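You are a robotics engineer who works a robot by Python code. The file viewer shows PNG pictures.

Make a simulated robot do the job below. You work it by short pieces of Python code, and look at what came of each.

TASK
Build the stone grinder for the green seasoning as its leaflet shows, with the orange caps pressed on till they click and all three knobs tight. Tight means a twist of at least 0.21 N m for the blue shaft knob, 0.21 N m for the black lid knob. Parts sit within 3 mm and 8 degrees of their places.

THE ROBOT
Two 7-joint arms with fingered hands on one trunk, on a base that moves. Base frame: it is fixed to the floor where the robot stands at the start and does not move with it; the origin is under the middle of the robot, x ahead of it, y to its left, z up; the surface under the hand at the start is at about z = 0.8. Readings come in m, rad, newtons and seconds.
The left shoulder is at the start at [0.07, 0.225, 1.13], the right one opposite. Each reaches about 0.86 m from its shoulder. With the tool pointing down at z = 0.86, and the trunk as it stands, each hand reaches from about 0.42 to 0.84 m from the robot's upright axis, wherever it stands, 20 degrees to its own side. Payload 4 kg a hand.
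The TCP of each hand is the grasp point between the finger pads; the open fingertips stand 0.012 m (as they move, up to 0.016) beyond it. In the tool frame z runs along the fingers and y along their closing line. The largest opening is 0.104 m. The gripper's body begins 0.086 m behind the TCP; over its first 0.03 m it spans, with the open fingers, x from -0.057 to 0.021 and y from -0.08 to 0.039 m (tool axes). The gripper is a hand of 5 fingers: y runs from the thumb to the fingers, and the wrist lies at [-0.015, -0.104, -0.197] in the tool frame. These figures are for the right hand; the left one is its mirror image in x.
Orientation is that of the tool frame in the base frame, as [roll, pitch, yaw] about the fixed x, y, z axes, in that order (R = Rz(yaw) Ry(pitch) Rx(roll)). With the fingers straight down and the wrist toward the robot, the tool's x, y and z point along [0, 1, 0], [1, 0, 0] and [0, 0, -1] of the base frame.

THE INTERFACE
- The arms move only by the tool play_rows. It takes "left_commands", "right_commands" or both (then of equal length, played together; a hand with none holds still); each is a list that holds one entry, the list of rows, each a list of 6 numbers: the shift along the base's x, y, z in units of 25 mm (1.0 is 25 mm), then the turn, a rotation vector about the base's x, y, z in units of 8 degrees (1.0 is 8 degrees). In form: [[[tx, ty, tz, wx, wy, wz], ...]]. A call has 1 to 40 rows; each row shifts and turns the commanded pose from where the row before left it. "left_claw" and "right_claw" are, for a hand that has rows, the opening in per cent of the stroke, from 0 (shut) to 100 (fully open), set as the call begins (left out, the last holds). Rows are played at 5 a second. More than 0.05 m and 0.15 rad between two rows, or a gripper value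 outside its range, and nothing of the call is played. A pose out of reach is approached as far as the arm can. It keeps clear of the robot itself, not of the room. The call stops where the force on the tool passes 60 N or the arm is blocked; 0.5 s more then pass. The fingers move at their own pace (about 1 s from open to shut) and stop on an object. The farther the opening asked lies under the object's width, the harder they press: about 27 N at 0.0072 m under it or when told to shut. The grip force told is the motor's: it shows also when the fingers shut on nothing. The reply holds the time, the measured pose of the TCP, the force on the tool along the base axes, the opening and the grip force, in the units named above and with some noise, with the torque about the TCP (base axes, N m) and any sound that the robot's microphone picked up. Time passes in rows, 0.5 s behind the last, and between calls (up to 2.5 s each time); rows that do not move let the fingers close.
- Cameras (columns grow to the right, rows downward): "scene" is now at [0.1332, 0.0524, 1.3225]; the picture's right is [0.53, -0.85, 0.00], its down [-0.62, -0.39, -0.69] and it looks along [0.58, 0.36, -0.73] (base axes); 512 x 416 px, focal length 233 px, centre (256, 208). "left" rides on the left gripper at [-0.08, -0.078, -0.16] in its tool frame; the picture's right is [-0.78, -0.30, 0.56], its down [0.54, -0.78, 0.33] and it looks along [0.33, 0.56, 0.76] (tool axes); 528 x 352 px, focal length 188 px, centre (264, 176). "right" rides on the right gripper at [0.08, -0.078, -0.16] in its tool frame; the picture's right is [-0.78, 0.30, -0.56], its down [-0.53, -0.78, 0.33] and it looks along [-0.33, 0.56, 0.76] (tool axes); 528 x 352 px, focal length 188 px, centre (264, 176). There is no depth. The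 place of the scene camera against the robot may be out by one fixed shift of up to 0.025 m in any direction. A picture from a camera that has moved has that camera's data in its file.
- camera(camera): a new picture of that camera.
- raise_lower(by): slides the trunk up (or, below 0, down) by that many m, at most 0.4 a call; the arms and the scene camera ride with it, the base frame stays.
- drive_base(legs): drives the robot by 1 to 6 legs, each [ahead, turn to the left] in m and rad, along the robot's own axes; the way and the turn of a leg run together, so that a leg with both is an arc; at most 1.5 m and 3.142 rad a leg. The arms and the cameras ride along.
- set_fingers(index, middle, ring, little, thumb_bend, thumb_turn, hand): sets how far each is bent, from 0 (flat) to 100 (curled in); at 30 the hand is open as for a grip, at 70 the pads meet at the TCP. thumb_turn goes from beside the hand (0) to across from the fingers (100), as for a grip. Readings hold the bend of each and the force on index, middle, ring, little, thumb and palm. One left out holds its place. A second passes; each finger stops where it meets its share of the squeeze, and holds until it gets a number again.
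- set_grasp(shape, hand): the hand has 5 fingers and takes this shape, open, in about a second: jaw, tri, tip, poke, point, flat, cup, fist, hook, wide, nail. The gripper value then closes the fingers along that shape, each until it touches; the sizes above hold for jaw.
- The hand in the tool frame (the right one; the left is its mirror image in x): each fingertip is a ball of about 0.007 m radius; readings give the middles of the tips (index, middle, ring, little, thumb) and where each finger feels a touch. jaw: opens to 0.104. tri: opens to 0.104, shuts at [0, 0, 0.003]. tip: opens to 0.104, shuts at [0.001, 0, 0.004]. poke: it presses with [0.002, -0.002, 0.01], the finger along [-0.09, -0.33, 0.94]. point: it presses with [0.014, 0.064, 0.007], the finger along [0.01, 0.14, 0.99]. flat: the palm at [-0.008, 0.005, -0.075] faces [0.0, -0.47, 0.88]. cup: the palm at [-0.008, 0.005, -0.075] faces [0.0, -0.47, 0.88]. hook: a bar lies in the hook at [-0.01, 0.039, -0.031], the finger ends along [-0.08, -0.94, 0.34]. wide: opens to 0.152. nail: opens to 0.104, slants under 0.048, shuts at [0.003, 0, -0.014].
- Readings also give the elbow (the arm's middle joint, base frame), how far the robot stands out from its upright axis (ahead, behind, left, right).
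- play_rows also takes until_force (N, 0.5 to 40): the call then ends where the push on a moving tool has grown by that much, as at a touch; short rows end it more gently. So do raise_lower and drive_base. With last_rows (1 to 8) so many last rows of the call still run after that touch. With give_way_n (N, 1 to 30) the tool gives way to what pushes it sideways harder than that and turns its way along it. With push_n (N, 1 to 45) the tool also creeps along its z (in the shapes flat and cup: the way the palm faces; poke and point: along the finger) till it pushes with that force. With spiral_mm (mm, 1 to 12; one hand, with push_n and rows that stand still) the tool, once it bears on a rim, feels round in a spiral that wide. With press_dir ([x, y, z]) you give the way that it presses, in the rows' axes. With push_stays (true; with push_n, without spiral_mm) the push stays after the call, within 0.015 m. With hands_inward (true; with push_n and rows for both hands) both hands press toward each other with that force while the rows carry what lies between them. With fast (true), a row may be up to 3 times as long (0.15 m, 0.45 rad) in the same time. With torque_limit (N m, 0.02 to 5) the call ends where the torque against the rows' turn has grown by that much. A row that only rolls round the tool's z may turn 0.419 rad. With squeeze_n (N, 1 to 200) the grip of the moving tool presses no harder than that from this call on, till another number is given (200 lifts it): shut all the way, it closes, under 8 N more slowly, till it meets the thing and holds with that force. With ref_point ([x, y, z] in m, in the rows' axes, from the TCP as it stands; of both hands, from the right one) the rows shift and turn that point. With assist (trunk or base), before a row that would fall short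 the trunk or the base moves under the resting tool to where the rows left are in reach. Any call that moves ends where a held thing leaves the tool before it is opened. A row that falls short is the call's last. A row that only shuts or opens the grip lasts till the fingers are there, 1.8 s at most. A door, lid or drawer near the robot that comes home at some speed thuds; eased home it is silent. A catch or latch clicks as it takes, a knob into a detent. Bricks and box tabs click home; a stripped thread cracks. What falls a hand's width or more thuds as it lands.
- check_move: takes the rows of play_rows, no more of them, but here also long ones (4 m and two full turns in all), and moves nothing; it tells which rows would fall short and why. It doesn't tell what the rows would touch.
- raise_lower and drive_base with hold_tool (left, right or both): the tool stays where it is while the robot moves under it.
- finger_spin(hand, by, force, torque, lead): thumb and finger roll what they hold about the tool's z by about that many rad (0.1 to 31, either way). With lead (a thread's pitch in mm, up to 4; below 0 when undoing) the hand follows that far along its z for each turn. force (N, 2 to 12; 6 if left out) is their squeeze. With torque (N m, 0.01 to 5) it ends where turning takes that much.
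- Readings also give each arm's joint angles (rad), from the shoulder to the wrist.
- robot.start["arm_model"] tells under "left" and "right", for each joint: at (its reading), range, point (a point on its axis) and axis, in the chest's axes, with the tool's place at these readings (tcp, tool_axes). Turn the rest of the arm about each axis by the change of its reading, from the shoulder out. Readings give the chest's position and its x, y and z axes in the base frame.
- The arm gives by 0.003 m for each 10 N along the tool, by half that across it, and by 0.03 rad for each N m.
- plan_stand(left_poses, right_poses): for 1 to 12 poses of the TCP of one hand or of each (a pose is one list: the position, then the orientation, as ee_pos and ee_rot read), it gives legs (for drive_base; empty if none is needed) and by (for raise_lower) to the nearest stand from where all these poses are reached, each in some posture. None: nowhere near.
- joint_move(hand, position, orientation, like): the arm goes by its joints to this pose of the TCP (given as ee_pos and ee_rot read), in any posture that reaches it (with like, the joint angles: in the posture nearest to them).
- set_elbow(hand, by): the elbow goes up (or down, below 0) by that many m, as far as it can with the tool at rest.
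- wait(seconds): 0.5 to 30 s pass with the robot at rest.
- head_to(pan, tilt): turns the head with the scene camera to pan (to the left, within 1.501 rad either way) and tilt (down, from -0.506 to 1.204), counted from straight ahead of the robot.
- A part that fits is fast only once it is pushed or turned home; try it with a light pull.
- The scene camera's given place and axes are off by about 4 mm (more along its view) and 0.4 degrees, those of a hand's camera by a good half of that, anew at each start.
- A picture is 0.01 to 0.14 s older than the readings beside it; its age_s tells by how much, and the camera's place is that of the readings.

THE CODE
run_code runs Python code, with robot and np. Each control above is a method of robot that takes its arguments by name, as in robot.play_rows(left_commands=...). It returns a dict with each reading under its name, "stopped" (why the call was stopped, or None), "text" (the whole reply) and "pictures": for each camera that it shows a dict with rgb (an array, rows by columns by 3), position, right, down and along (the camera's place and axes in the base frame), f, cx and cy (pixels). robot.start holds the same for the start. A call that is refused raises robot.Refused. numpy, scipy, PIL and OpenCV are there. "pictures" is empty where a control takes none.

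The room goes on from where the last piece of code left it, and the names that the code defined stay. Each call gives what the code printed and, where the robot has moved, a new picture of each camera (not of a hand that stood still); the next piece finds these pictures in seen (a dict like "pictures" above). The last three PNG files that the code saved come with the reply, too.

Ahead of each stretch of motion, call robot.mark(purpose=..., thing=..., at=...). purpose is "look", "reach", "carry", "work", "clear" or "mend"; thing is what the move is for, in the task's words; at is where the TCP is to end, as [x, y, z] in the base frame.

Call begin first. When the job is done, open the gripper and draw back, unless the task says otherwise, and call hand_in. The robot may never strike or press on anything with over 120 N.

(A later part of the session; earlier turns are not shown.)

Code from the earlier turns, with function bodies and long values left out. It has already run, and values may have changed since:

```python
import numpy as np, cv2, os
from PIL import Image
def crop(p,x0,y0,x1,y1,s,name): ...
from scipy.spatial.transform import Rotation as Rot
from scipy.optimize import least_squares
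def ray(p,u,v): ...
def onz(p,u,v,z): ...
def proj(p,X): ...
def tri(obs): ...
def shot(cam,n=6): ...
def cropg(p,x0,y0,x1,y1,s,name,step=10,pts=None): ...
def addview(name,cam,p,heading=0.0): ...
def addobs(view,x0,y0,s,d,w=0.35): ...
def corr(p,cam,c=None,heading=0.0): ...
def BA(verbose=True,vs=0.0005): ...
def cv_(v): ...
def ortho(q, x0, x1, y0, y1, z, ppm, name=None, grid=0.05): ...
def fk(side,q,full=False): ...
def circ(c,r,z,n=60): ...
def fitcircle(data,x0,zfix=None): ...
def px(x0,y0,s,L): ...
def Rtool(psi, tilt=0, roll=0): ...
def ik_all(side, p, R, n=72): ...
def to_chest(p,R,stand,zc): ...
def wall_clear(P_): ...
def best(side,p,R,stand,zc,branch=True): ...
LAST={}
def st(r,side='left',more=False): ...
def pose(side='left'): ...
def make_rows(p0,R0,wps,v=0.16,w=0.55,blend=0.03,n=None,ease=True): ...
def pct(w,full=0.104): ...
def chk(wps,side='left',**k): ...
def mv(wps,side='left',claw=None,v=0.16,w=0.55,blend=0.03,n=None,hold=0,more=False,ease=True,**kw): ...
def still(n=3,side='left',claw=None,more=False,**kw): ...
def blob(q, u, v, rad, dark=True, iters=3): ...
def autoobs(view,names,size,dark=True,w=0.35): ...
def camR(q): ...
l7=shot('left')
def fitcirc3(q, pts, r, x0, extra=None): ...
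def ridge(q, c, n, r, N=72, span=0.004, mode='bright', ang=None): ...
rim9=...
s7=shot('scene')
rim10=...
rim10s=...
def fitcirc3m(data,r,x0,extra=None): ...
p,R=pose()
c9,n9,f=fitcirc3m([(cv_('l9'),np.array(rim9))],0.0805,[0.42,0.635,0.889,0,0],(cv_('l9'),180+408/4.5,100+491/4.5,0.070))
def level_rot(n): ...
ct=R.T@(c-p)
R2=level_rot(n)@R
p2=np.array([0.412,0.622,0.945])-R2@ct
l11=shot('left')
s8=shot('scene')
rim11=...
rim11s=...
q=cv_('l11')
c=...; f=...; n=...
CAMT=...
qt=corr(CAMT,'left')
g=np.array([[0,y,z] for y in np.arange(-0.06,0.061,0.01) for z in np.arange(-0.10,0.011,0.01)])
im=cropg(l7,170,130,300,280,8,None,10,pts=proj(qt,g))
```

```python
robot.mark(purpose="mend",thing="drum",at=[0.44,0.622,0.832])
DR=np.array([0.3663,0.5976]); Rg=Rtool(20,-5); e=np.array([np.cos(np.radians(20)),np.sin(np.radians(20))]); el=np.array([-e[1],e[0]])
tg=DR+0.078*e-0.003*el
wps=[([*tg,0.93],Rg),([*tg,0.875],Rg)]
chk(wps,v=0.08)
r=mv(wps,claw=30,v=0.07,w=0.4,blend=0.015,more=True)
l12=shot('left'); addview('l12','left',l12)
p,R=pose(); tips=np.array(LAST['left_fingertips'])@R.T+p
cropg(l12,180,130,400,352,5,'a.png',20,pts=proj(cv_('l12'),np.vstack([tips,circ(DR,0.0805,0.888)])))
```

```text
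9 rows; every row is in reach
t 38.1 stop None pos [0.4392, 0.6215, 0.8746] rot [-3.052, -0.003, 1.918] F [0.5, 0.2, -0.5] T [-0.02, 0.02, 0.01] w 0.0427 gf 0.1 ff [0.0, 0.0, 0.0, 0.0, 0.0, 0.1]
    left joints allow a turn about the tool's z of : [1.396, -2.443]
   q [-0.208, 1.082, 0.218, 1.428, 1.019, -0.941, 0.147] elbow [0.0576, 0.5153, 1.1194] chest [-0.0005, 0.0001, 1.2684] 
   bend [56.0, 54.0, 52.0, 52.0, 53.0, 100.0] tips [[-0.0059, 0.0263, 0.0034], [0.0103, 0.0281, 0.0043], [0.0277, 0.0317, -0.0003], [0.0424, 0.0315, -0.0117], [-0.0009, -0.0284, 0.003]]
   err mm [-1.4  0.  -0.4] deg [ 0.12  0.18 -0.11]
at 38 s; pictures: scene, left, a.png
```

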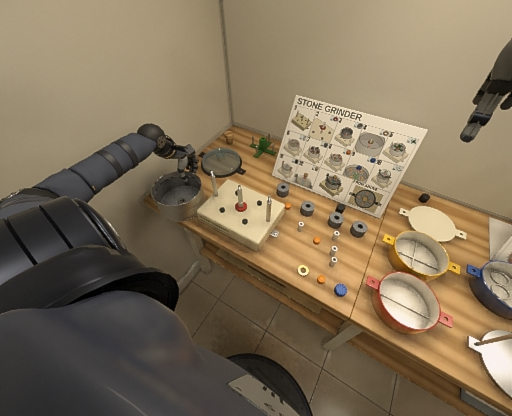

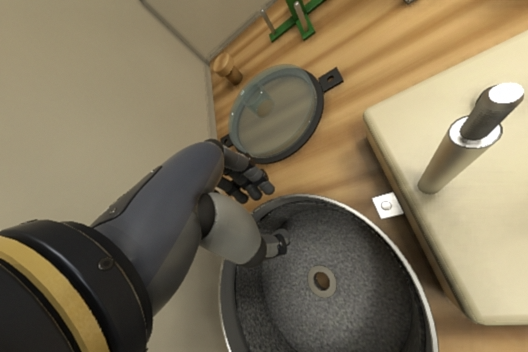

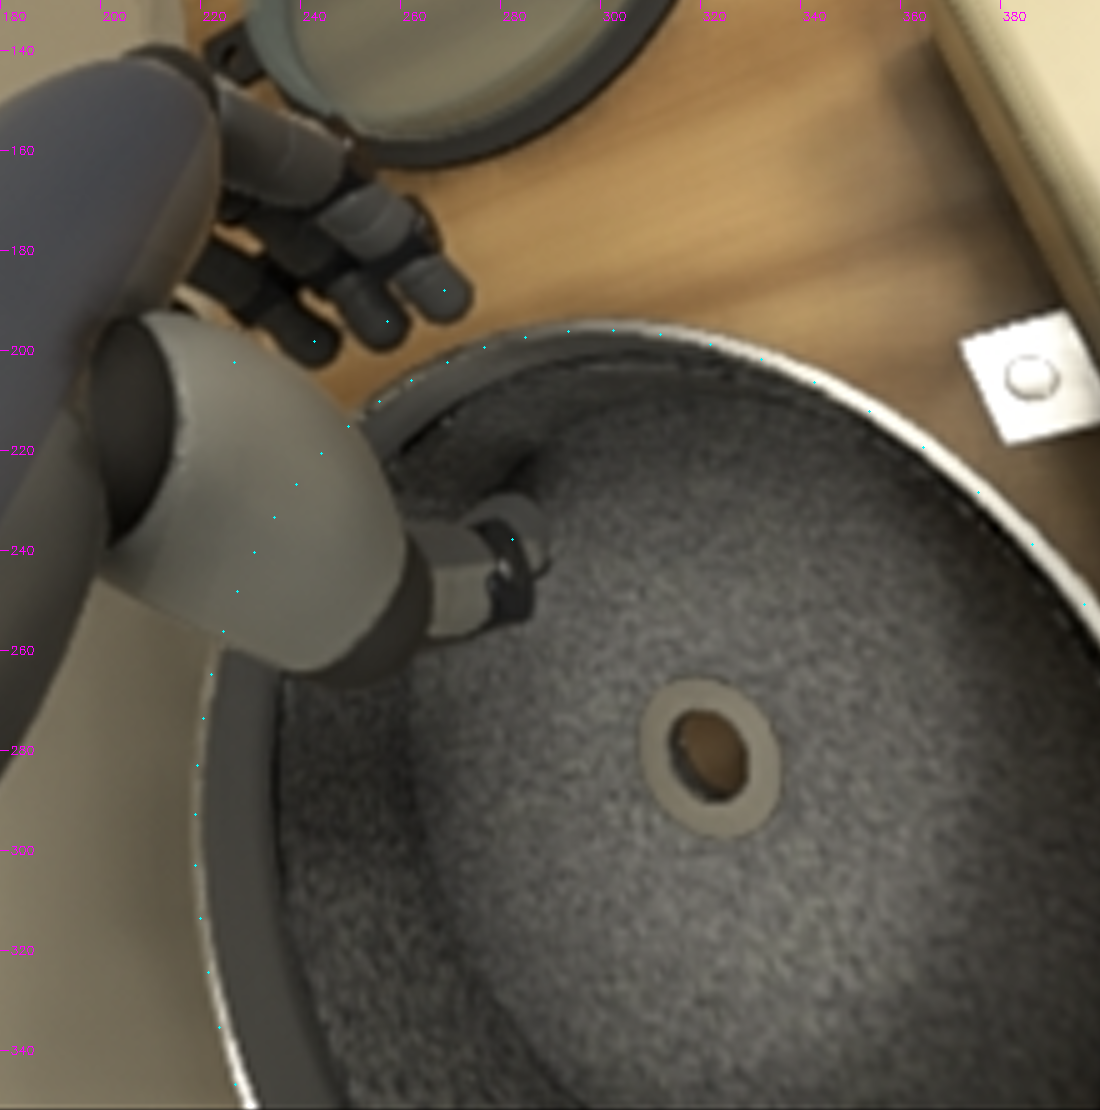

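```python
print(l12['position'])
p,R=pose()
r=mv([(p+[0.001,0,-0.042],None)],v=0.025,ease=False,until_force=4)
if r['stopped'] is None:
    r=still(3,claw=0,squeeze_n=200,more=True)
l13=shot('left'); addview('l13','left',l13)
cropg(l13,150,130,420,352,4.5,'a.png',20,pts=proj(cv_('l13'),np.vstack([circ(DR,0.0805,0.888),circ(DR,0.0085,0.8186,20)])))
```

```text
[0.4079 0.5221 1.0413]
t 40.2 stop None pos [0.4413, 0.6204, 0.8346] rot [-3.052, -0.003, 1.918] F [0.1, 0.4, 0.1] T [0.01, 0.01, -0.03] w 0.0467 gf 0.1 ff [0.0, 0.0, 0.0, 0.0, 0.0, 0.1]
    left joints allow a turn about the tool's z of : [1.222, -2.269]
   err mm [ 1.1 -1.1  2. ] deg [0. 0. 0.]
t 44.2 stop None pos [0.441, 0.6207, 0.8337] rot [-3.052, -0.002, 1.919] F [1.5, 0.2, 0.7] T [-0.01, -0.07, -0.04] w 0.0033 gf 26.8 ff [14.1, 7.2, 2.6, 0.1, 22.0, 0.0]
    left_mean force : [0.72, 0.17, 0.11]
    left_touch : [[-0.0083, 0.0056, 0.0036], [0.0123, 0.0069, 0.0044], [0.0263, 0.0031, -0.0003], None, [0.0, 0.0014, 0.0012]]
    right_mean force : [-0.08, -0.08, -0.02]
    left joints allow a turn about the tool's z of : [1.222, -2.443]
   q [-0.15, 1.018, 0.138, 1.344, 0.984, -0.867, 0.103] elbow [0.0639, 0.5095, 1.0954] chest [0.0006, 0.0005, 1.2692] 
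   bend [68.0, 67.0, 70.0, 70.0, 73.0, 100.0] tips [[-0.0089, 0.0103, 0.0037], [0.0109, 0.0109, 0.0042], [0.0273, 0.0082, -0.0004], [0.0415, 0.0083, -0.0119], [0.0001, -0.0038, 0.0014]]
at 44 s; pictures: scene, left, a.png
```

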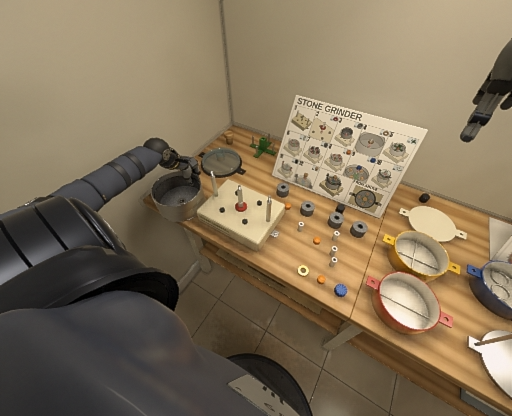

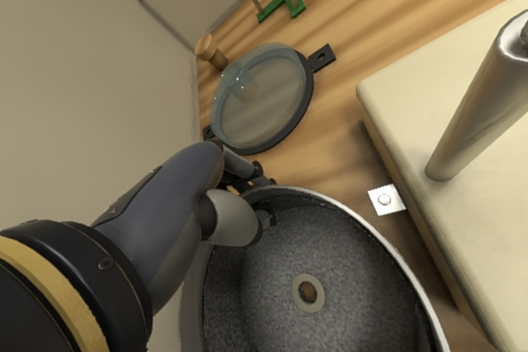

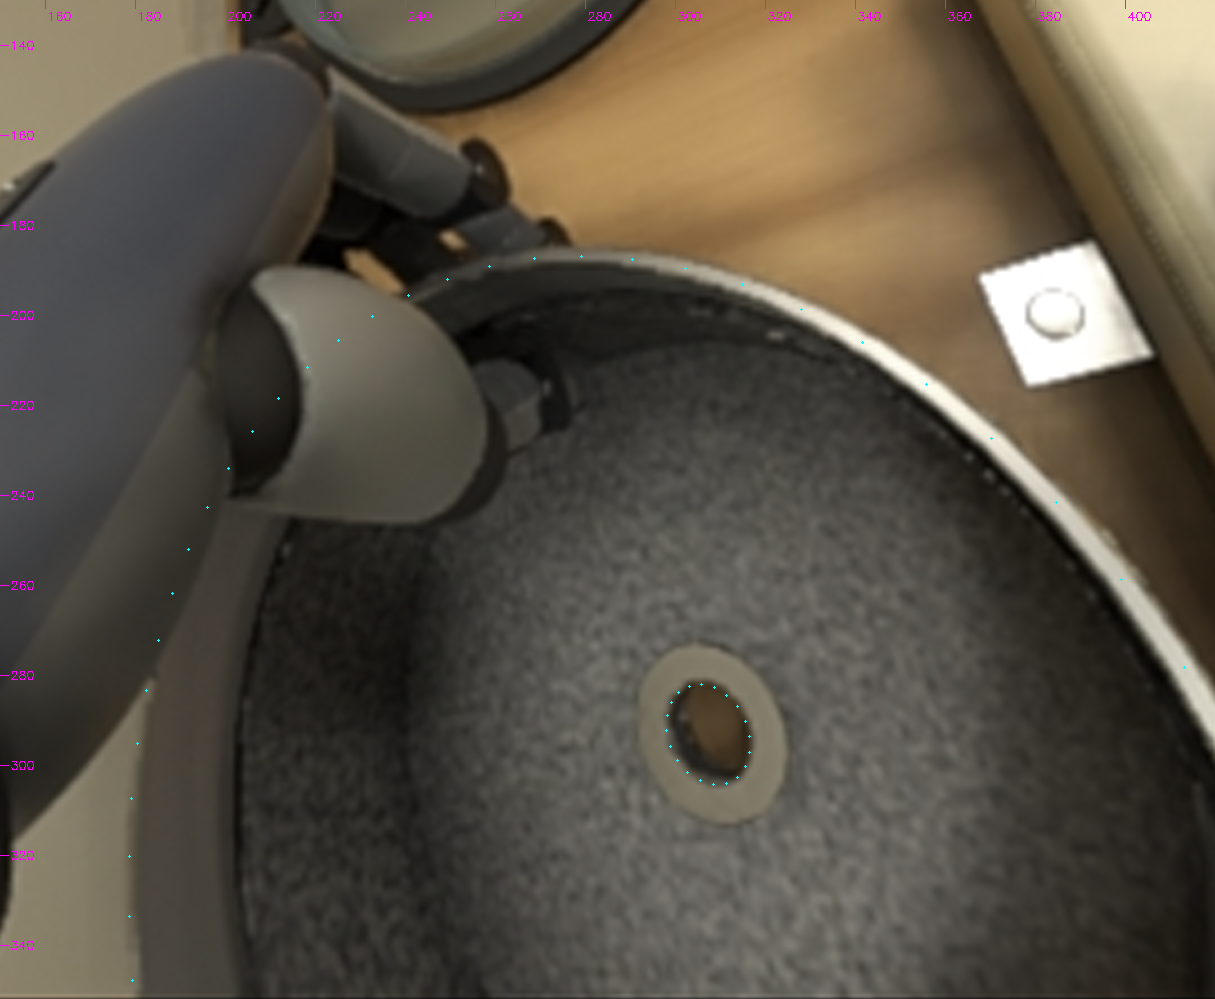

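```python
robot.mark(purpose="carry",thing="drum",at=[0.53,0.415,0.896])
p,R=pose()
r=mv([(p+[0.003,0,0.022],None)],v=0.05,hold=2,more=True)
l14=shot('left'); addview('l14','left',l14); s9=shot('scene'); addview('s9','scene',s9)
cropg(l14,150,130,450,352,4,'a.png',20)
cropg(s9,130,130,250,240,9,'b.png',10)
```

```text
t 45.9 stop None pos [0.4425, 0.6213, 0.8561] rot [-3.053, -0.002, 1.917] F [-2.1, -0.3, -6.0] T [-0.01, -0.14, -0.07] w 0.0041 gf 27.1 ff [15.0, 6.5, 1.4, 0.1, 25.0, 0.1]
    left_mean force : [-1.39, -0.01, -6.37]
    left_touch : [[-0.0029, 0.0064, 0.0042], [0.0109, 0.0063, 0.004], [0.0268, 0.0019, 0.0], None, [-0.0002, 0.0002, 0.0013]]
    right_mean force : [0.64, 0.12, 0.11]
    left joints allow a turn about the tool's z of : [1.222, -2.443]
   q [-0.166, 1.049, 0.169, 1.384, 1.0, -0.906, 0.122] elbow [0.0627, 0.5138, 1.1076] chest [0.0005, 0.0009, 1.2692] 
   bend [69.0, 68.0, 70.0, 70.0, 72.0, 100.0] tips [[-0.003, 0.0107, 0.003], [0.0109, 0.0106, 0.0031], [0.0273, 0.0082, -0.0004], [0.0415, 0.0083, -0.0119], [0.0003, -0.0039, 0.0022]]
   err mm [-1.5  0.6  0.4] deg [ 0.02 -0.05 -0.11]
at 46 s; pictures: scene, left, a.png, b.png
```

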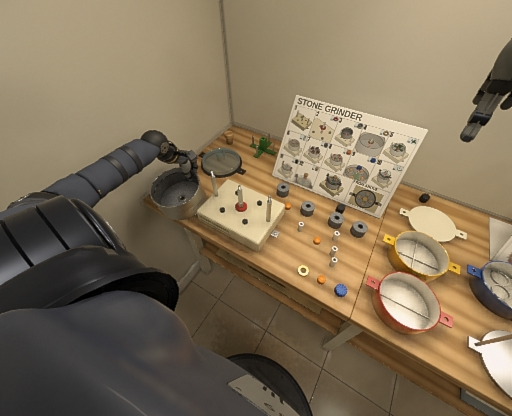

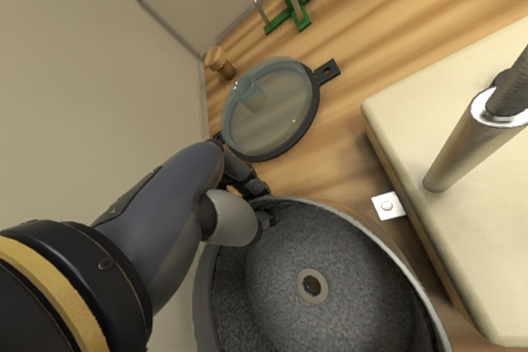

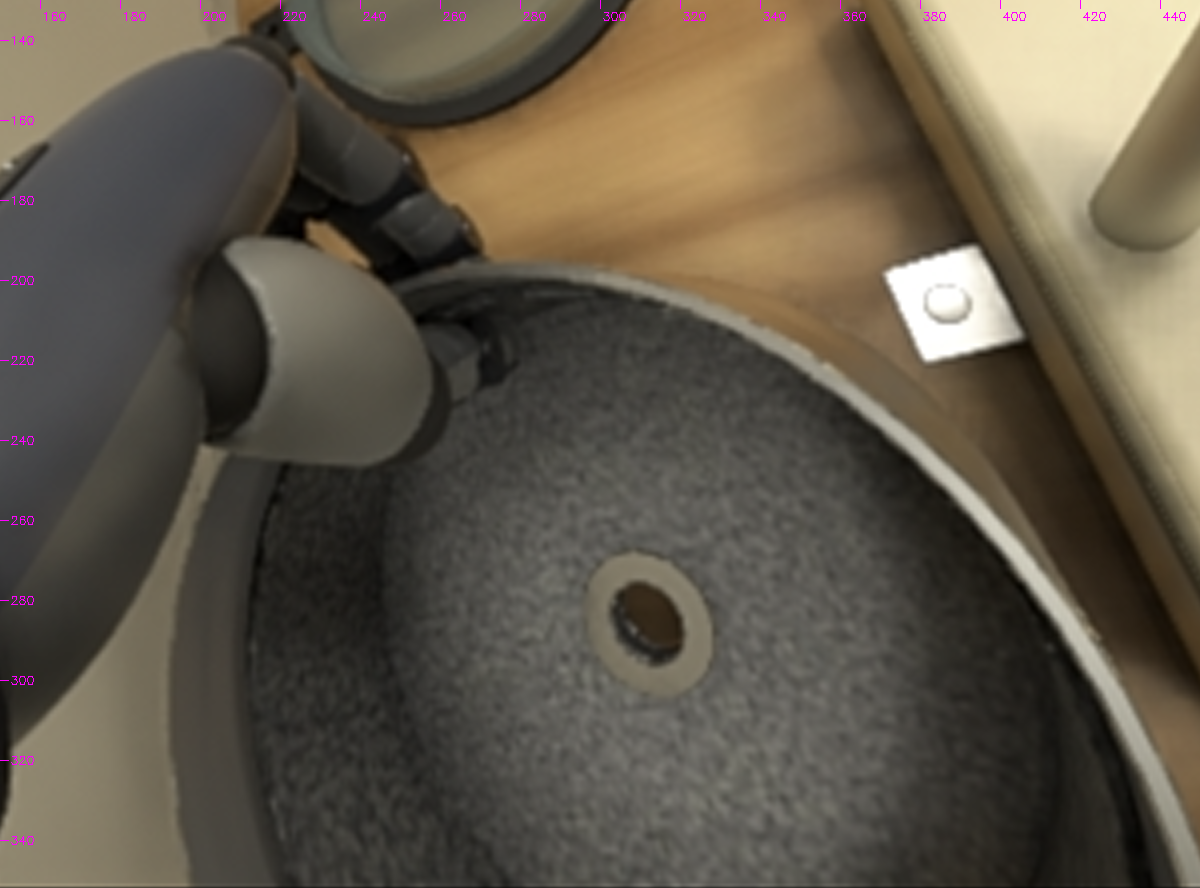

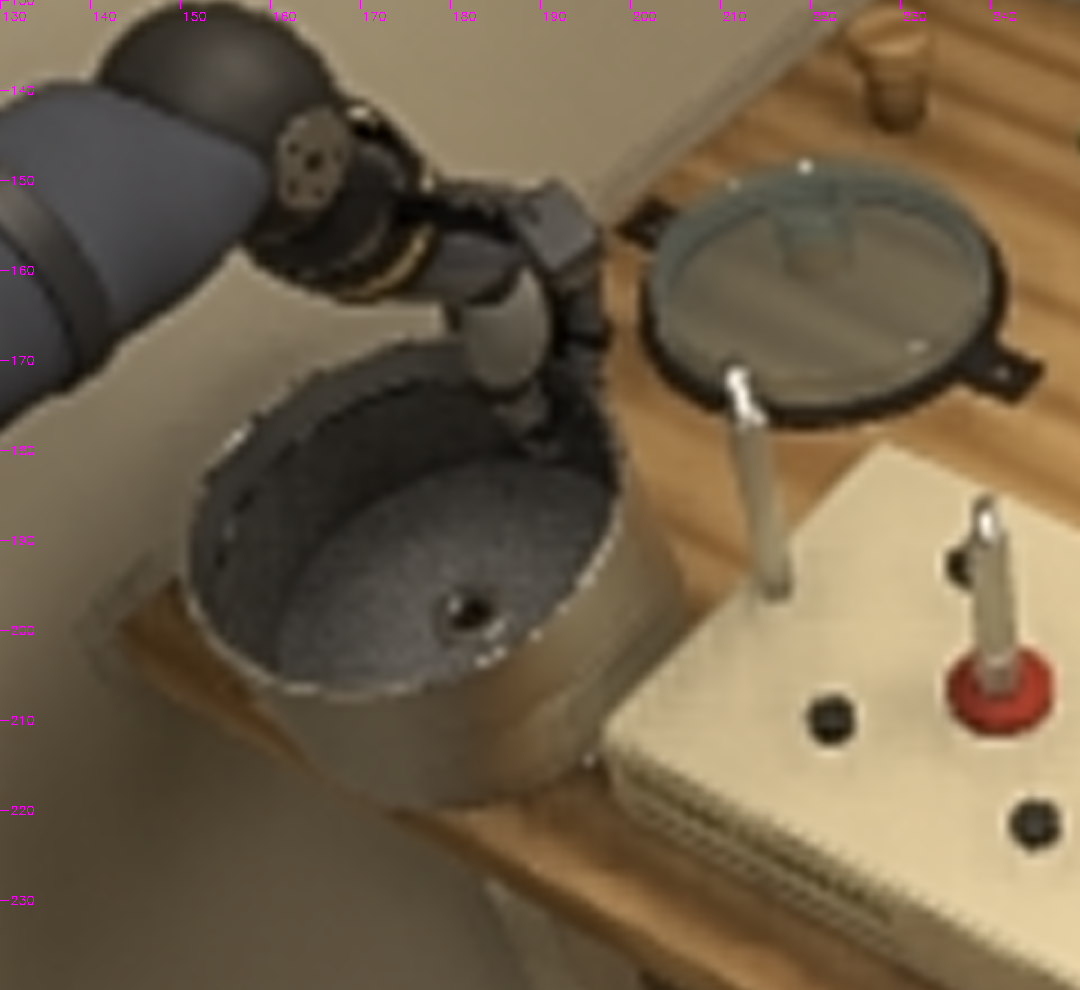

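```python
p,R=pose()
r=mv([(p+[0.002,0,0.0],Rtool(20,-15))],v=0.05,w=0.25,hold=2,more=True)
l15=shot('left'); addview('l15','left',l15); s10=shot('scene'); addview('s10','scene',s10)
cropg(l15,150,130,450,352,4,'a.png',20)
cropg(s10,130,130,250,240,9,'b.png',10)
```

```text
t 47.9 stop None pos [0.4463, 0.6222, 0.857] rot [-2.894, -0.003, 1.922] F [-0.2, 0.6, -9.5] T [0.31, -0.57, 0.04] w 0.0039 gf 27.2 ff [18.7, 9.6, 1.4, 0.1, 30.7, 0.1]
    left_mean force : [-0.09, -0.56, -9.16]
    left_touch : [[-0.015, 0.0051, 0.0057], [0.0072, 0.0075, 0.0089], [0.026, 0.0011, 0.0017], None, [-0.0042, -0.0104, -0.0222]]
    right_mean force : [-0.2, 0.17, 0.41]
    left joints allow a turn about the tool's z of : [0.873, -2.094]
   q [0.063, 1.065, 0.007, 1.25, 1.035, -1.086, 0.075] elbow [0.1, 0.5125, 1.1092] chest [0.0008, 0.0008, 1.2692] 
   bend [67.0, 68.0, 71.0, 70.0, 72.0, 100.0] tips [[-0.0147, 0.0087, 0.0048], [0.0109, 0.0106, 0.0031], [0.0271, 0.0059, -0.0011], [0.0415, 0.0083, -0.0119], [-0.0035, -0.0059, 0.0021]]
   err mm [1.8 0.9 0.9] deg [ 0.44 -0.71  0.12]
at 48 s; pictures: scene, left, a.png, b.png
```

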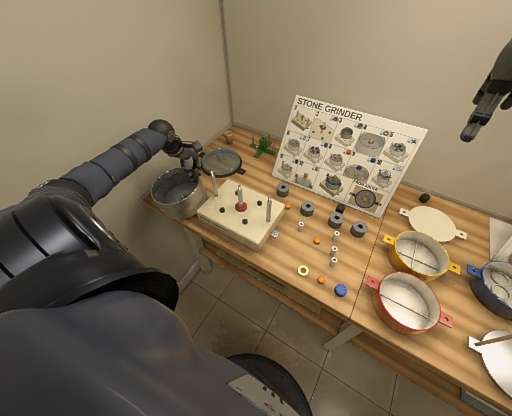

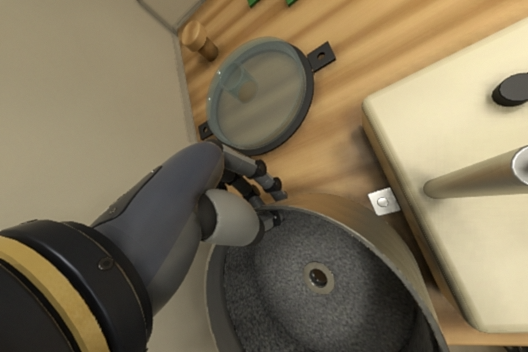

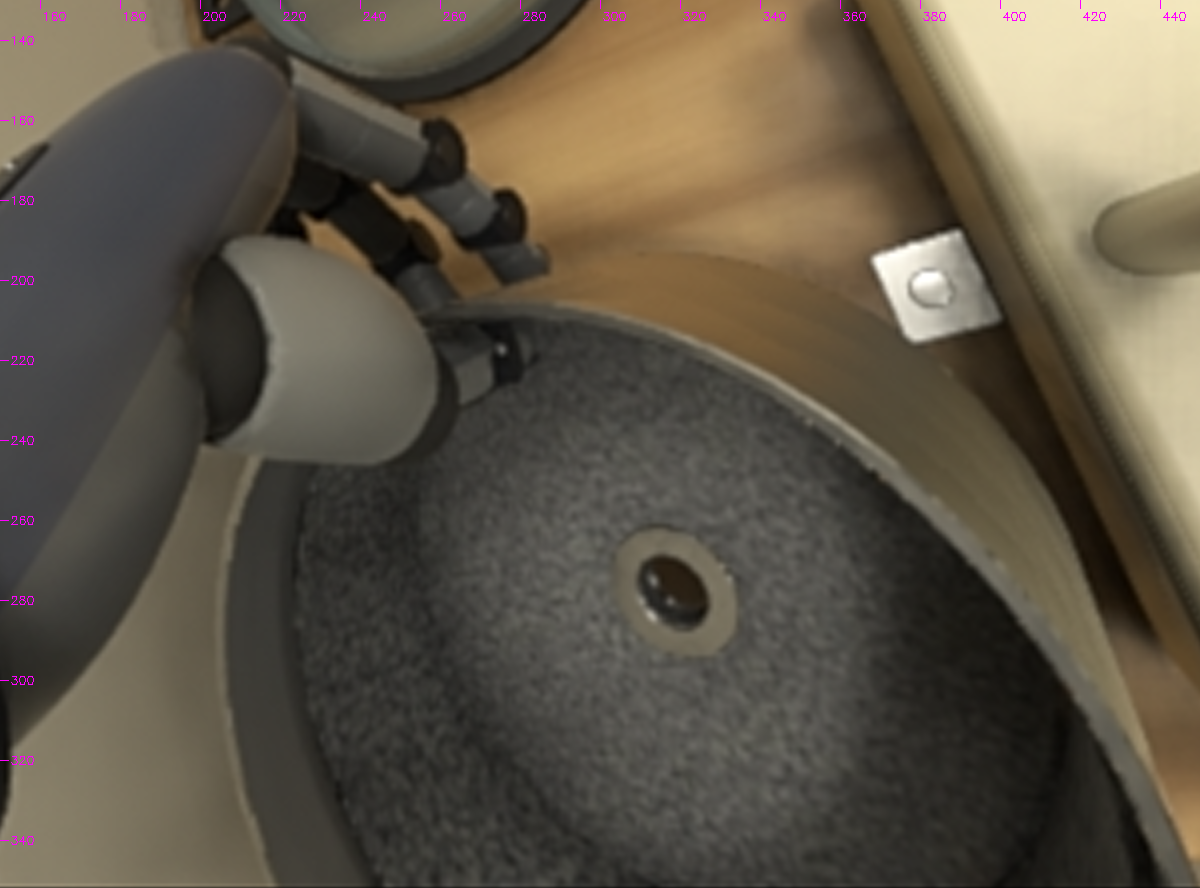

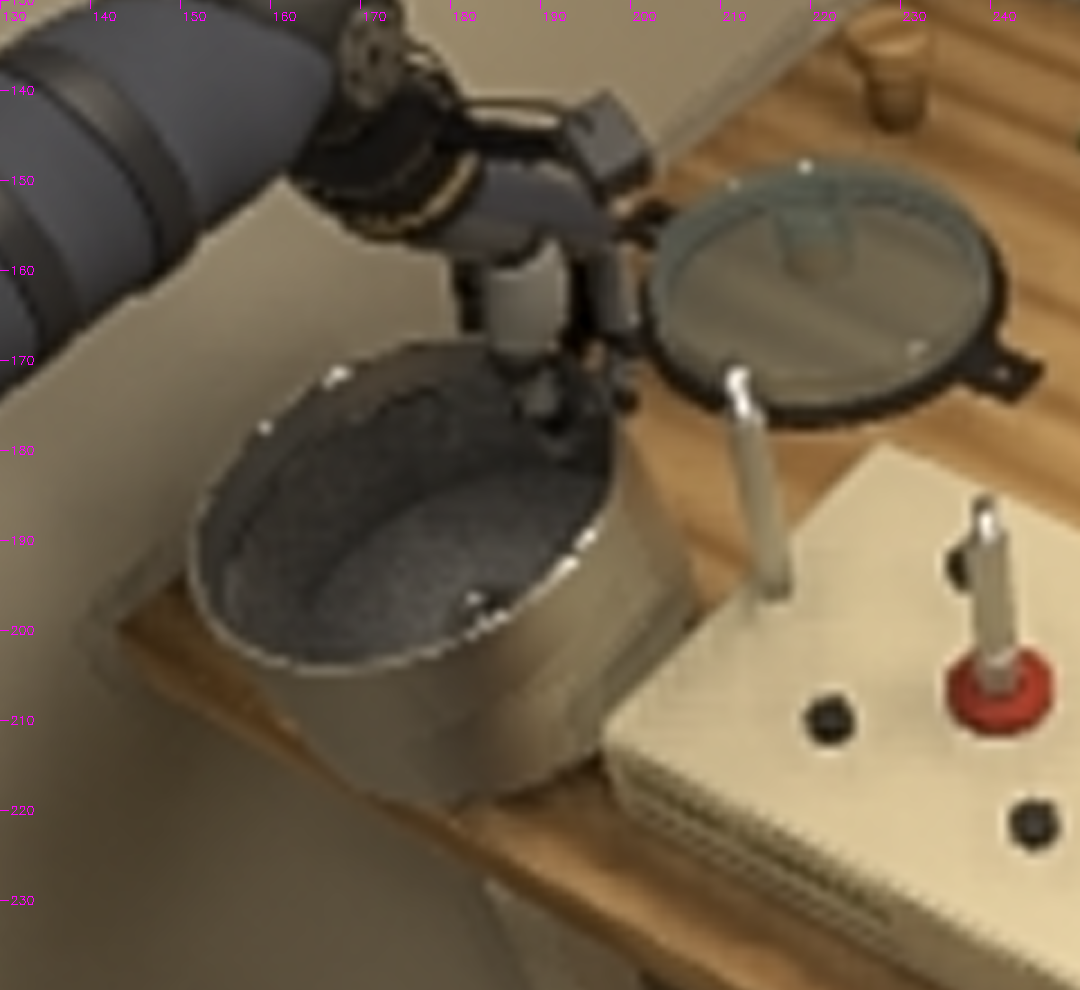

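```python
def drumfit(lv,sv,rl,rs,hole,x0):
    q=cv_(lv); c,n,f=fitcirc3m([(q,np.array(rl)),(cv_(sv),np.array(rs))],0.0805,x0,(q,*hole,0.0695))
    p,R=pose(); print('c',c,'n',n,'tilt',np.degrees(np.arccos(n[2])).round(1),'rms',np.sqrt((f**2).mean()).round(2))
    print('in tool',R.T@(c-p),R.T@n,'lowest',c[2]-0.084*n[2]-0.081*np.hypot(n[0],n[1]))
    return c,n
rl=px(150,130,4,[(480,310),(560,313),(650,335),(740,378),(830,432),(920,500),(1000,585),(1080,690),(1140,780),(1185,865),(245,490),(228,580),(228,680),(245,790),(268,870)])
rs=px(130,130,9,[(192,570),(205,500),(266,426),(335,375),(420,345),(610,420),(610,480),(587,538),(565,567),(490,620),(400,660),(320,670),(250,655),(207,615)])
c,n=drumfit('l15','s10',rl,rs,(150+673/4,130+591/4),[0.37,0.6,0.9,-0.1,0.1])
rl=px(150,130,4,[(420,280),(500,267),(590,278),(700,308),(820,375),(920,450),(1020,555),(1100,660),(1160,770),(1190,850),(200,490),(175,600),(172,720),(185,860)])
rs=px(130,130,9,[(186,570),(200,495),(238,437),(320,375),(410,345),(620,480),(610,540),(583,583),(535,633),(485,660),(400,690),(320,695),(250,675),(205,635)])
_=drumfit('l14','s9',rl,rs,(150+648/4,130+622/4),[0.37,0.6,0.9,-0.1,0.1])
```

```text
c [0.3655 0.5978 0.9007] n [-0.1385  0.1064  0.9846] tilt 10.1 rms 0.7
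in tool [ 0.005  -0.0924 -0.0216] [ 0.1505 -0.3318 -0.9313] lowest 0.8037995012596284
c [0.3617 0.5954 0.8984] n [-0.1562 -0.0123  0.9876] tilt 9.0 rms 0.58
in tool [ 0.0041 -0.0961 -0.0184] [ 0.0452 -0.3883 -0.9204] lowest 0.802764945676517
at 48 s; pictures: none, as the robot has not moved
```

```python
p,R=pose(); R2=level_rot(n)@R
r=mv([(p+[0.008,-0.002,0.004],R2)],v=0.05,w=0.25,hold=2,more=True)
l16=shot('left'); addview('l16','left',l16); s11=shot('scene'); addview('s11','scene',s11)
cropg(l16,150,130,450,352,4,'a.png',20)
cropg(s11,130,130,250,240,9,'b.png',10)
```

```text
t 49.9 stop None pos [0.4543, 0.621, 0.8598] rot [-2.799, -0.149, 1.914] F [-0.2, -0.3, -10.8] T [0.31, -0.73, 0.03] w 0.0041 gf 27.1 ff [23.2, 6.9, 0.3, 0.0, 30.9, 0.1]
    left_mean force : [0.16, -0.28, -10.2]
    left_touch : [[-0.0089, 0.0082, 0.0065], [0.009, 0.0085, 0.0082], [0.0245, -0.0007, -0.0002], None, [-0.0019, -0.0108, -0.0256]]
    right_mean force : [-0.1, 0.57, -0.23]
    left joints allow a turn about the tool's z of : [0.873, -1.745]
   q [0.25, 1.045, -0.166, 1.229, 0.86, -1.227, 0.147] elbow [0.1303, 0.5115, 1.1114] chest [0.0015, 0.0021, 1.2684] 
   bend [66.0, 68.0, 71.0, 70.0, 72.0, 100.0] tips [[-0.0084, 0.0108, 0.0047], [0.0109, 0.0106, 0.0031], [0.0269, 0.0052, -0.0022], [0.0415, 0.0083, -0.0119], [-0.0009, -0.0052, 0.0022]]
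   err mm [ 0.   0.8 -1.2] deg [-0.12 -0.02 -0.04]
at 50 s; pictures: scene, left, a.png, b.png
```

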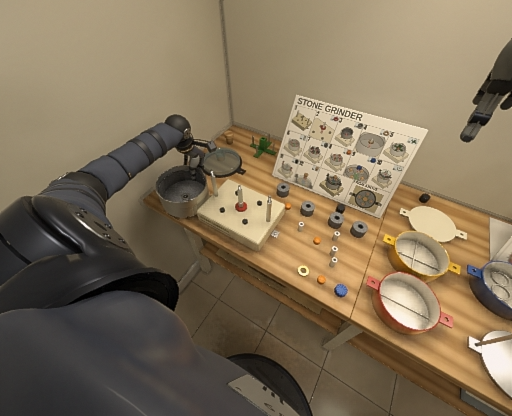

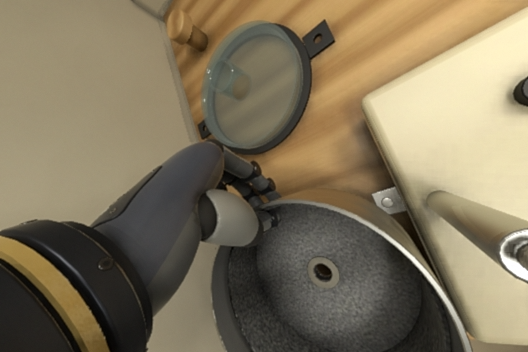

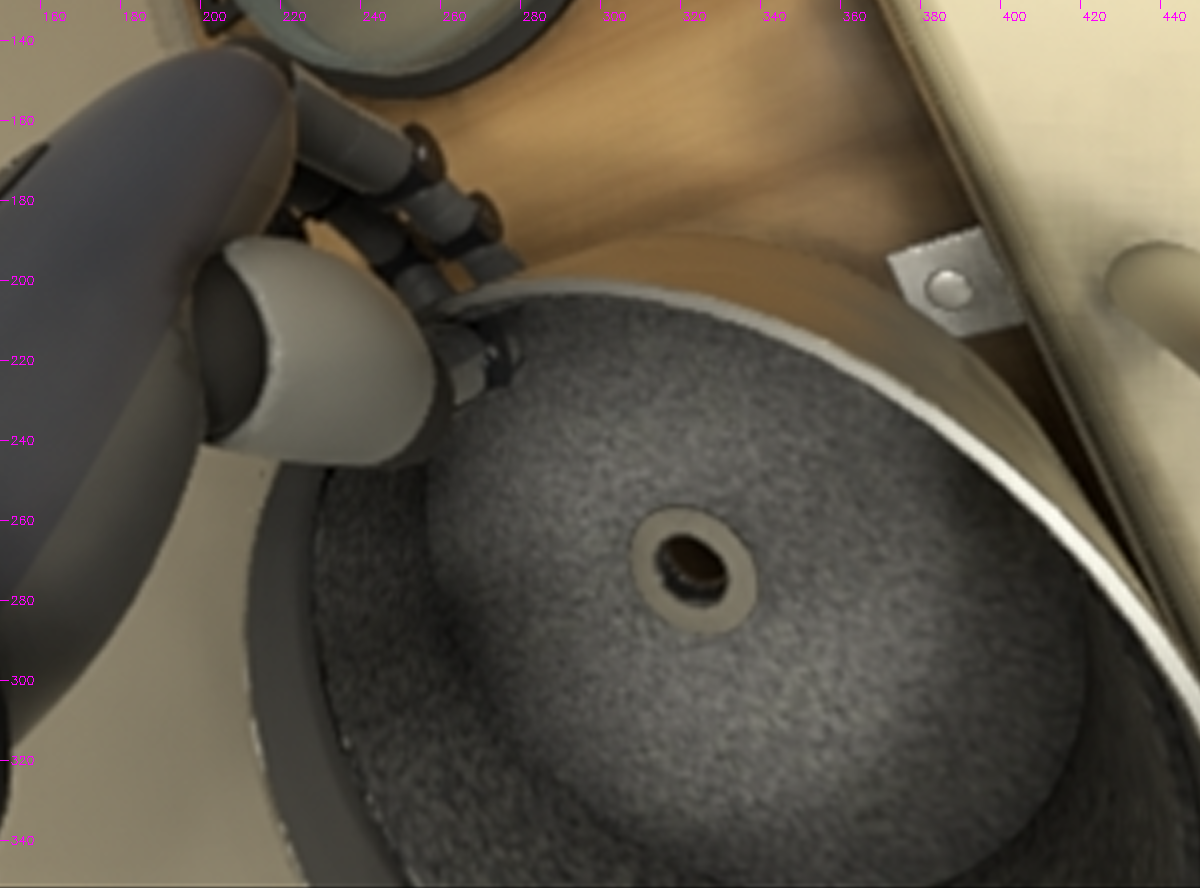

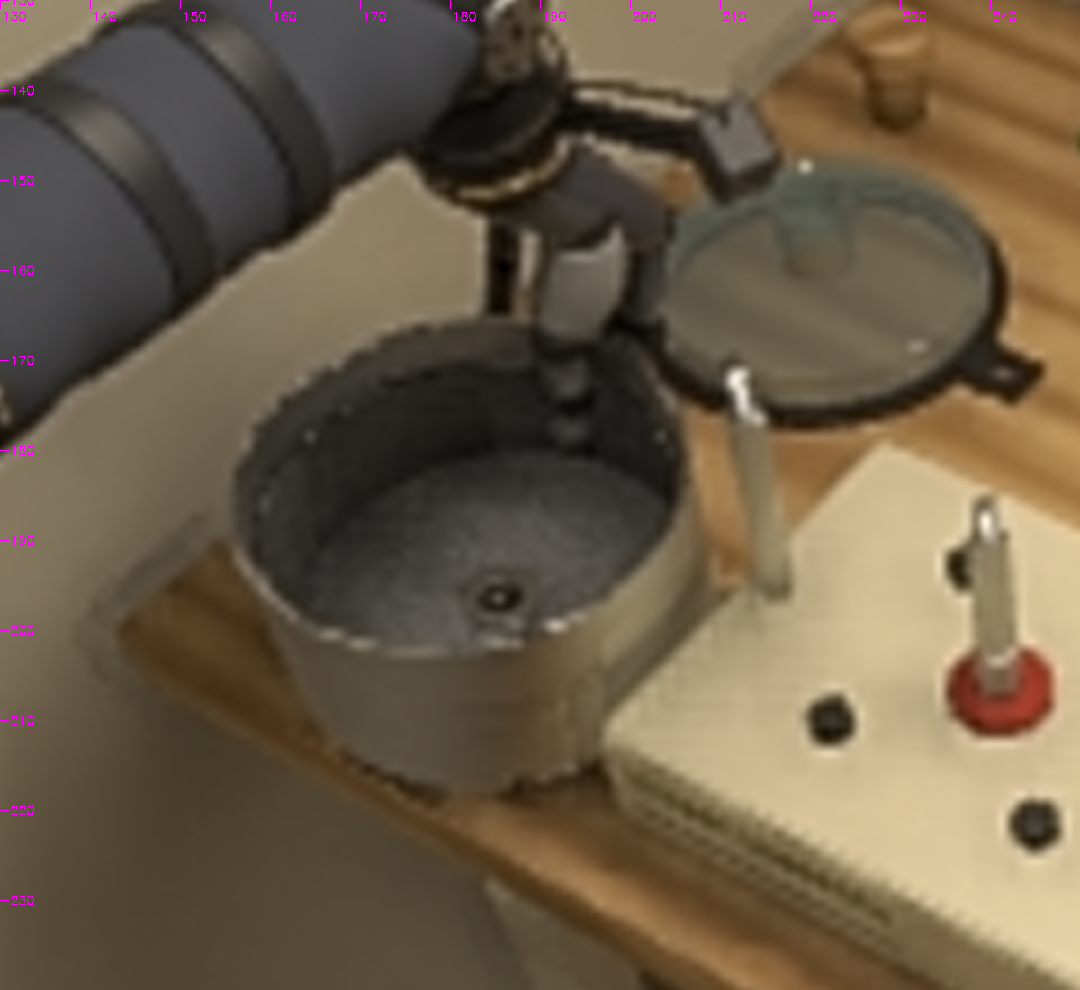

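```python
rl=px(150,130,4,[(490,295),(570,287),(660,294),(750,320),(850,365),(950,428),(1040,510),(1120,595),(1190,690),(270,490),(252,560),(248,640),(262,750),(300,870)])
rs=px(130,130,9,[(234,510),(250,440),(300,380),(370,340),(450,320),(680,420),(690,480),(670,545),(620,595),(553,628),(490,643),(410,651),(327,634),(275,597),(245,555)])
c,n=drumfit('l16','s11',rl,rs,(150+693/4,130+569/4),[0.38,0.59,0.91,0,0])
print('cam',l16['position'])
r=st(robot.wait(seconds=2.0),more=True)
l17=shot('left'); addview('l17','left',l17)
def flow(a,b,x0,y0,x1,y1):
    A=a['rgb'][y0:y1,x0:x1].astype(np.float32).mean(2);B=b['rgb'][y0:y1,x0:x1].astype(np.float32).mean(2)
    W=np.eye(2,3,dtype=np.float32)
    try: cc,W=cv2.findTransformECC(A,B,W,cv2.MOTION_TRANSLATION,(3,100,1e-6),None,1); return W[:,2],round(cc,3)
    except Exception as e: return None
print('hole',flow(l16,l17,303,252,345,292),'rim',flow(l16,l17,300,195,380,240),'rimL',flow(l16,l17,205,255,240,345))
```

```text
c [0.3818 0.5847 0.9049] n [-0.0111 -0.0663  0.9977] tilt 3.9 rms 0.5
in tool [-0.003  -0.0913 -0.0164] [ 0.0901 -0.3653 -0.9265] lowest 0.8156670382870254
cam [0.47   0.5131 1.0206]
t 51.9 stop None pos [0.4544, 0.6209, 0.8599] rot [-2.799, -0.151, 1.914] F [0.0, 0.6, -9.9] T [0.32, -0.68, 0.03] w 0.0042 gf 26.7 ff [22.5, 6.9, 0.0, 0.1, 29.9, 0.1]
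    left_mean force : [0.08, -0.07, -10.01]
    left_touch : [[-0.0079, 0.0076, 0.0064], [0.0087, 0.0068, 0.0077], None, None, [-0.001, -0.0095, -0.0257]]
    right_mean force : [0.18, -0.02, -0.17]
   q [0.25, 1.045, -0.166, 1.23, 0.86, -1.227, 0.148] elbow [0.1303, 0.5115, 1.1114] chest [0.0015, 0.0021, 1.2684] 
   bend [66.0, 68.0, 71.0, 70.0, 71.0, 100.0] tips [[-0.0072, 0.0121, 0.0033], [0.0109, 0.0106, 0.0031], [0.027, 0.0048, -0.0024], [0.0415, 0.0083, -0.0119], [-0.0009, -0.0052, 0.0022]]
hole (array([ 2.0585, -1.0748], dtype=float32), 0.982) rim (array([ 5.2854, -2.7259], dtype=float32), 0.89) rimL (array([ 1.6945, -0.5808], dtype=float32), 0.99)
at 52 s; pictures: scene
```

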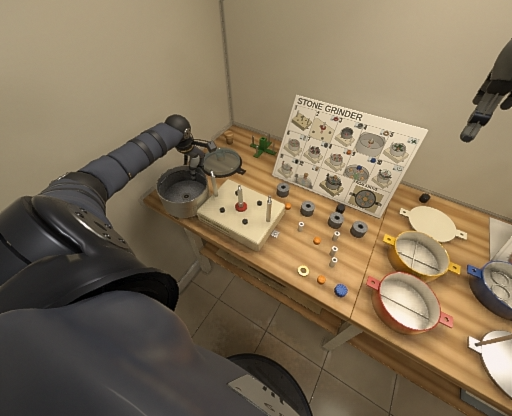

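```python
s12=shot('scene'); addview('s12','scene',s12)
# dense rigid fit: floor texture (plane) and rim between the two pictures
def drum_pts(c,n):
    a=np.cross(n,[0,1,0]);a/=np.linalg.norm(a);b=np.cross(n,a)
    fl=[c-n*0.0715+x*a+y*b for x in np.arange(-0.06,0.06,0.0012) for y in np.arange(-0.06,0.06,0.0012) if x*x+y*y<0.055**2]
    rim=[c+(0.0805+dr)*(np.cos(t)*a+np.sin(t)*b) for t in np.arange(0,6.283,0.02) for dr in np.arange(-0.004,0.0041,0.0007)]
    return np.array(fl),np.array(rim)
def samp(g,uv): return cv2.remap(g,uv[None,:,0].astype(np.float32)-.5,uv[None,:,1].astype(np.float32)-.5,cv2.INTER_CUBIC)[0]
def gray(q,s=0.6): return cv2.GaussianBlur(q['rgb'].astype(np.float32).mean(2),(0,0),s)
fl,rim=drum_pts(c,n); q=cv_('l16')
X=np.vstack([fl,rim]); uv=proj(q,X); ok=(uv[:,1]<348)&((uv[:,0]>285)|(uv[:,1]>252))&(uv[:,0]<520)
X=X[ok][:32000]; A=samp(gray(l16),proj(q,X)); gB=gray(l17)
def res(x): return samp(gB,proj(q,c+Rot.from_rotvec(x[3:]*0.01).apply(X-c)+x[:3]*0.001))-A
from scipy.optimize import least_squares
def jac(x): 
    return np.stack([(res(x+0.15*e)-res(x-0.15*e))/0.3 for e in np.eye(6)],1)
s=least_squares(res,np.zeros(6),jac,loss='soft_l1',f_scale=4); print('shift mm',s.x[:3],'turn deg',np.degrees(s.x[3:]*0.01),np.abs(s.fun).mean())
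print('scene',flow(s11,s12,153,170,208,220))
cropg(l17,150,130,450,352,4,'a.png',20,pts=rl)
```

```text
shift mm [1.5416 2.2523 1.1391] turn deg [-3.7344 -0.2365  3.2793] 10.223058
scene (array([0.4344, 0.2145], dtype=float32), 0.937)
at 52 s; pictures: a.png
```

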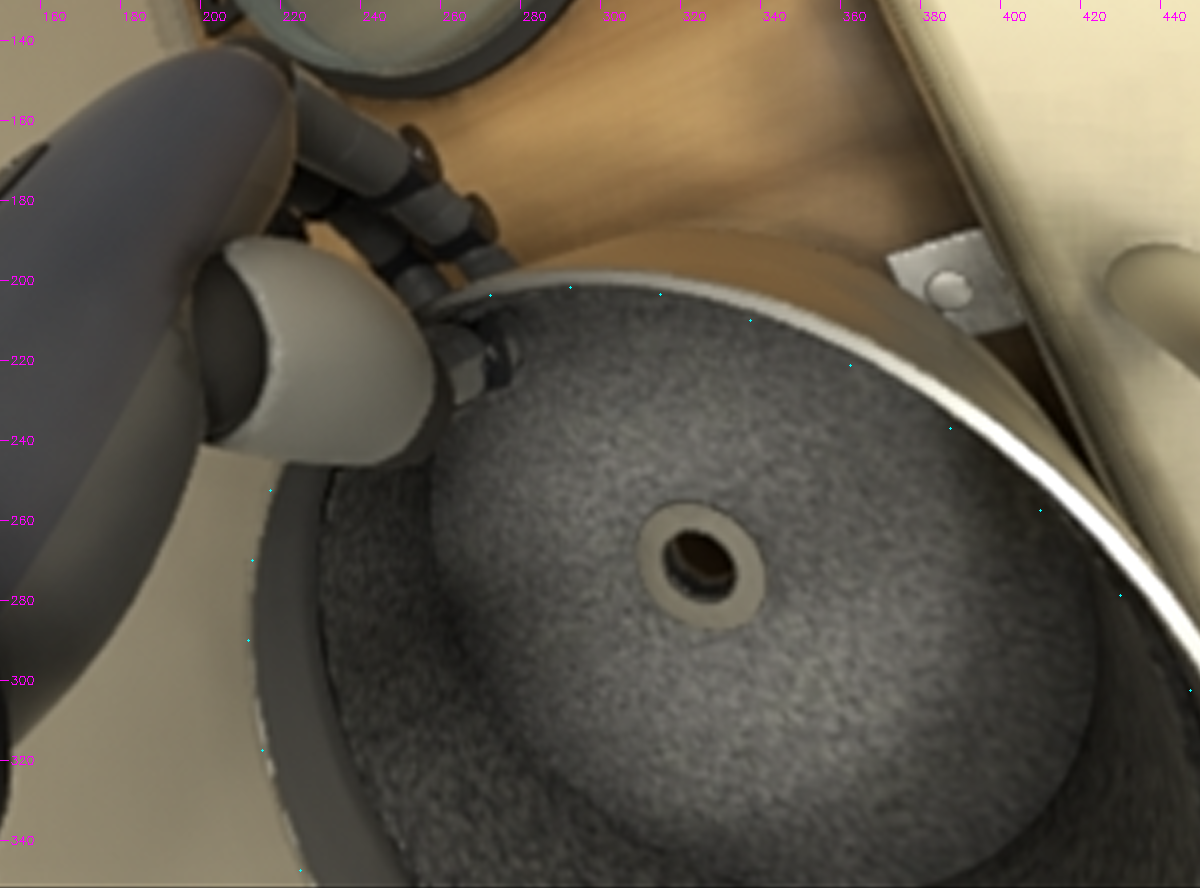

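```python
p,R=pose(); R2=level_rot(np.array([-0.009,-0.055,0.998]))@R
wps=[(p+[0.004,0.012,0.03],R2),(p+[0.012,0.012,0.09],R2)]
r=mv(wps,v=0.09,w=0.2,more=True)
l18=shot('left'); addview('l18','left',l18); s13=shot('scene'); addview('s13','scene',s13)
cropg(l18,150,130,450,352,4,'a.png',20,pts=rl)
cropg(s13,120,110,240,220,9,'b.png',10)
```

```text
t 54.6 stop None pos [0.4648, 0.6321, 0.9503] rot [-2.756, -0.099, 1.907] F [-0.1, -0.5, -9.4] T [0.39, -0.66, 0.07] w 0.0045 gf 26.5 ff [22.2, 6.3, 0.0, 0.0, 28.7, 0.0]
    left_touch : [[-0.0033, 0.01, 0.0063], [0.0079, 0.0081, 0.0099], None, None, [0.0007, -0.01, -0.0263]]
    left joints allow a turn about the tool's z of : [0.873, -1.92]
   q [0.442, 1.11, -0.157, 1.206, 0.946, -1.449, 0.065] elbow [0.1529, 0.518, 1.1446] chest [0.0014, 0.0022, 1.2684] 
   bend [65.0, 67.0, 71.0, 70.0, 72.0, 100.0] tips [[-0.0018, 0.0136, 0.0044], [0.0109, 0.0106, 0.0031], [0.027, 0.0048, -0.0024], [0.0415, 0.0083, -0.0119], [0.0003, -0.0038, 0.002]]
   err mm [-1.6 -0.8  0.4] deg [-0.47  0.79 -0.11]
at 55 s; pictures: scene, left, a.png, b.png
```

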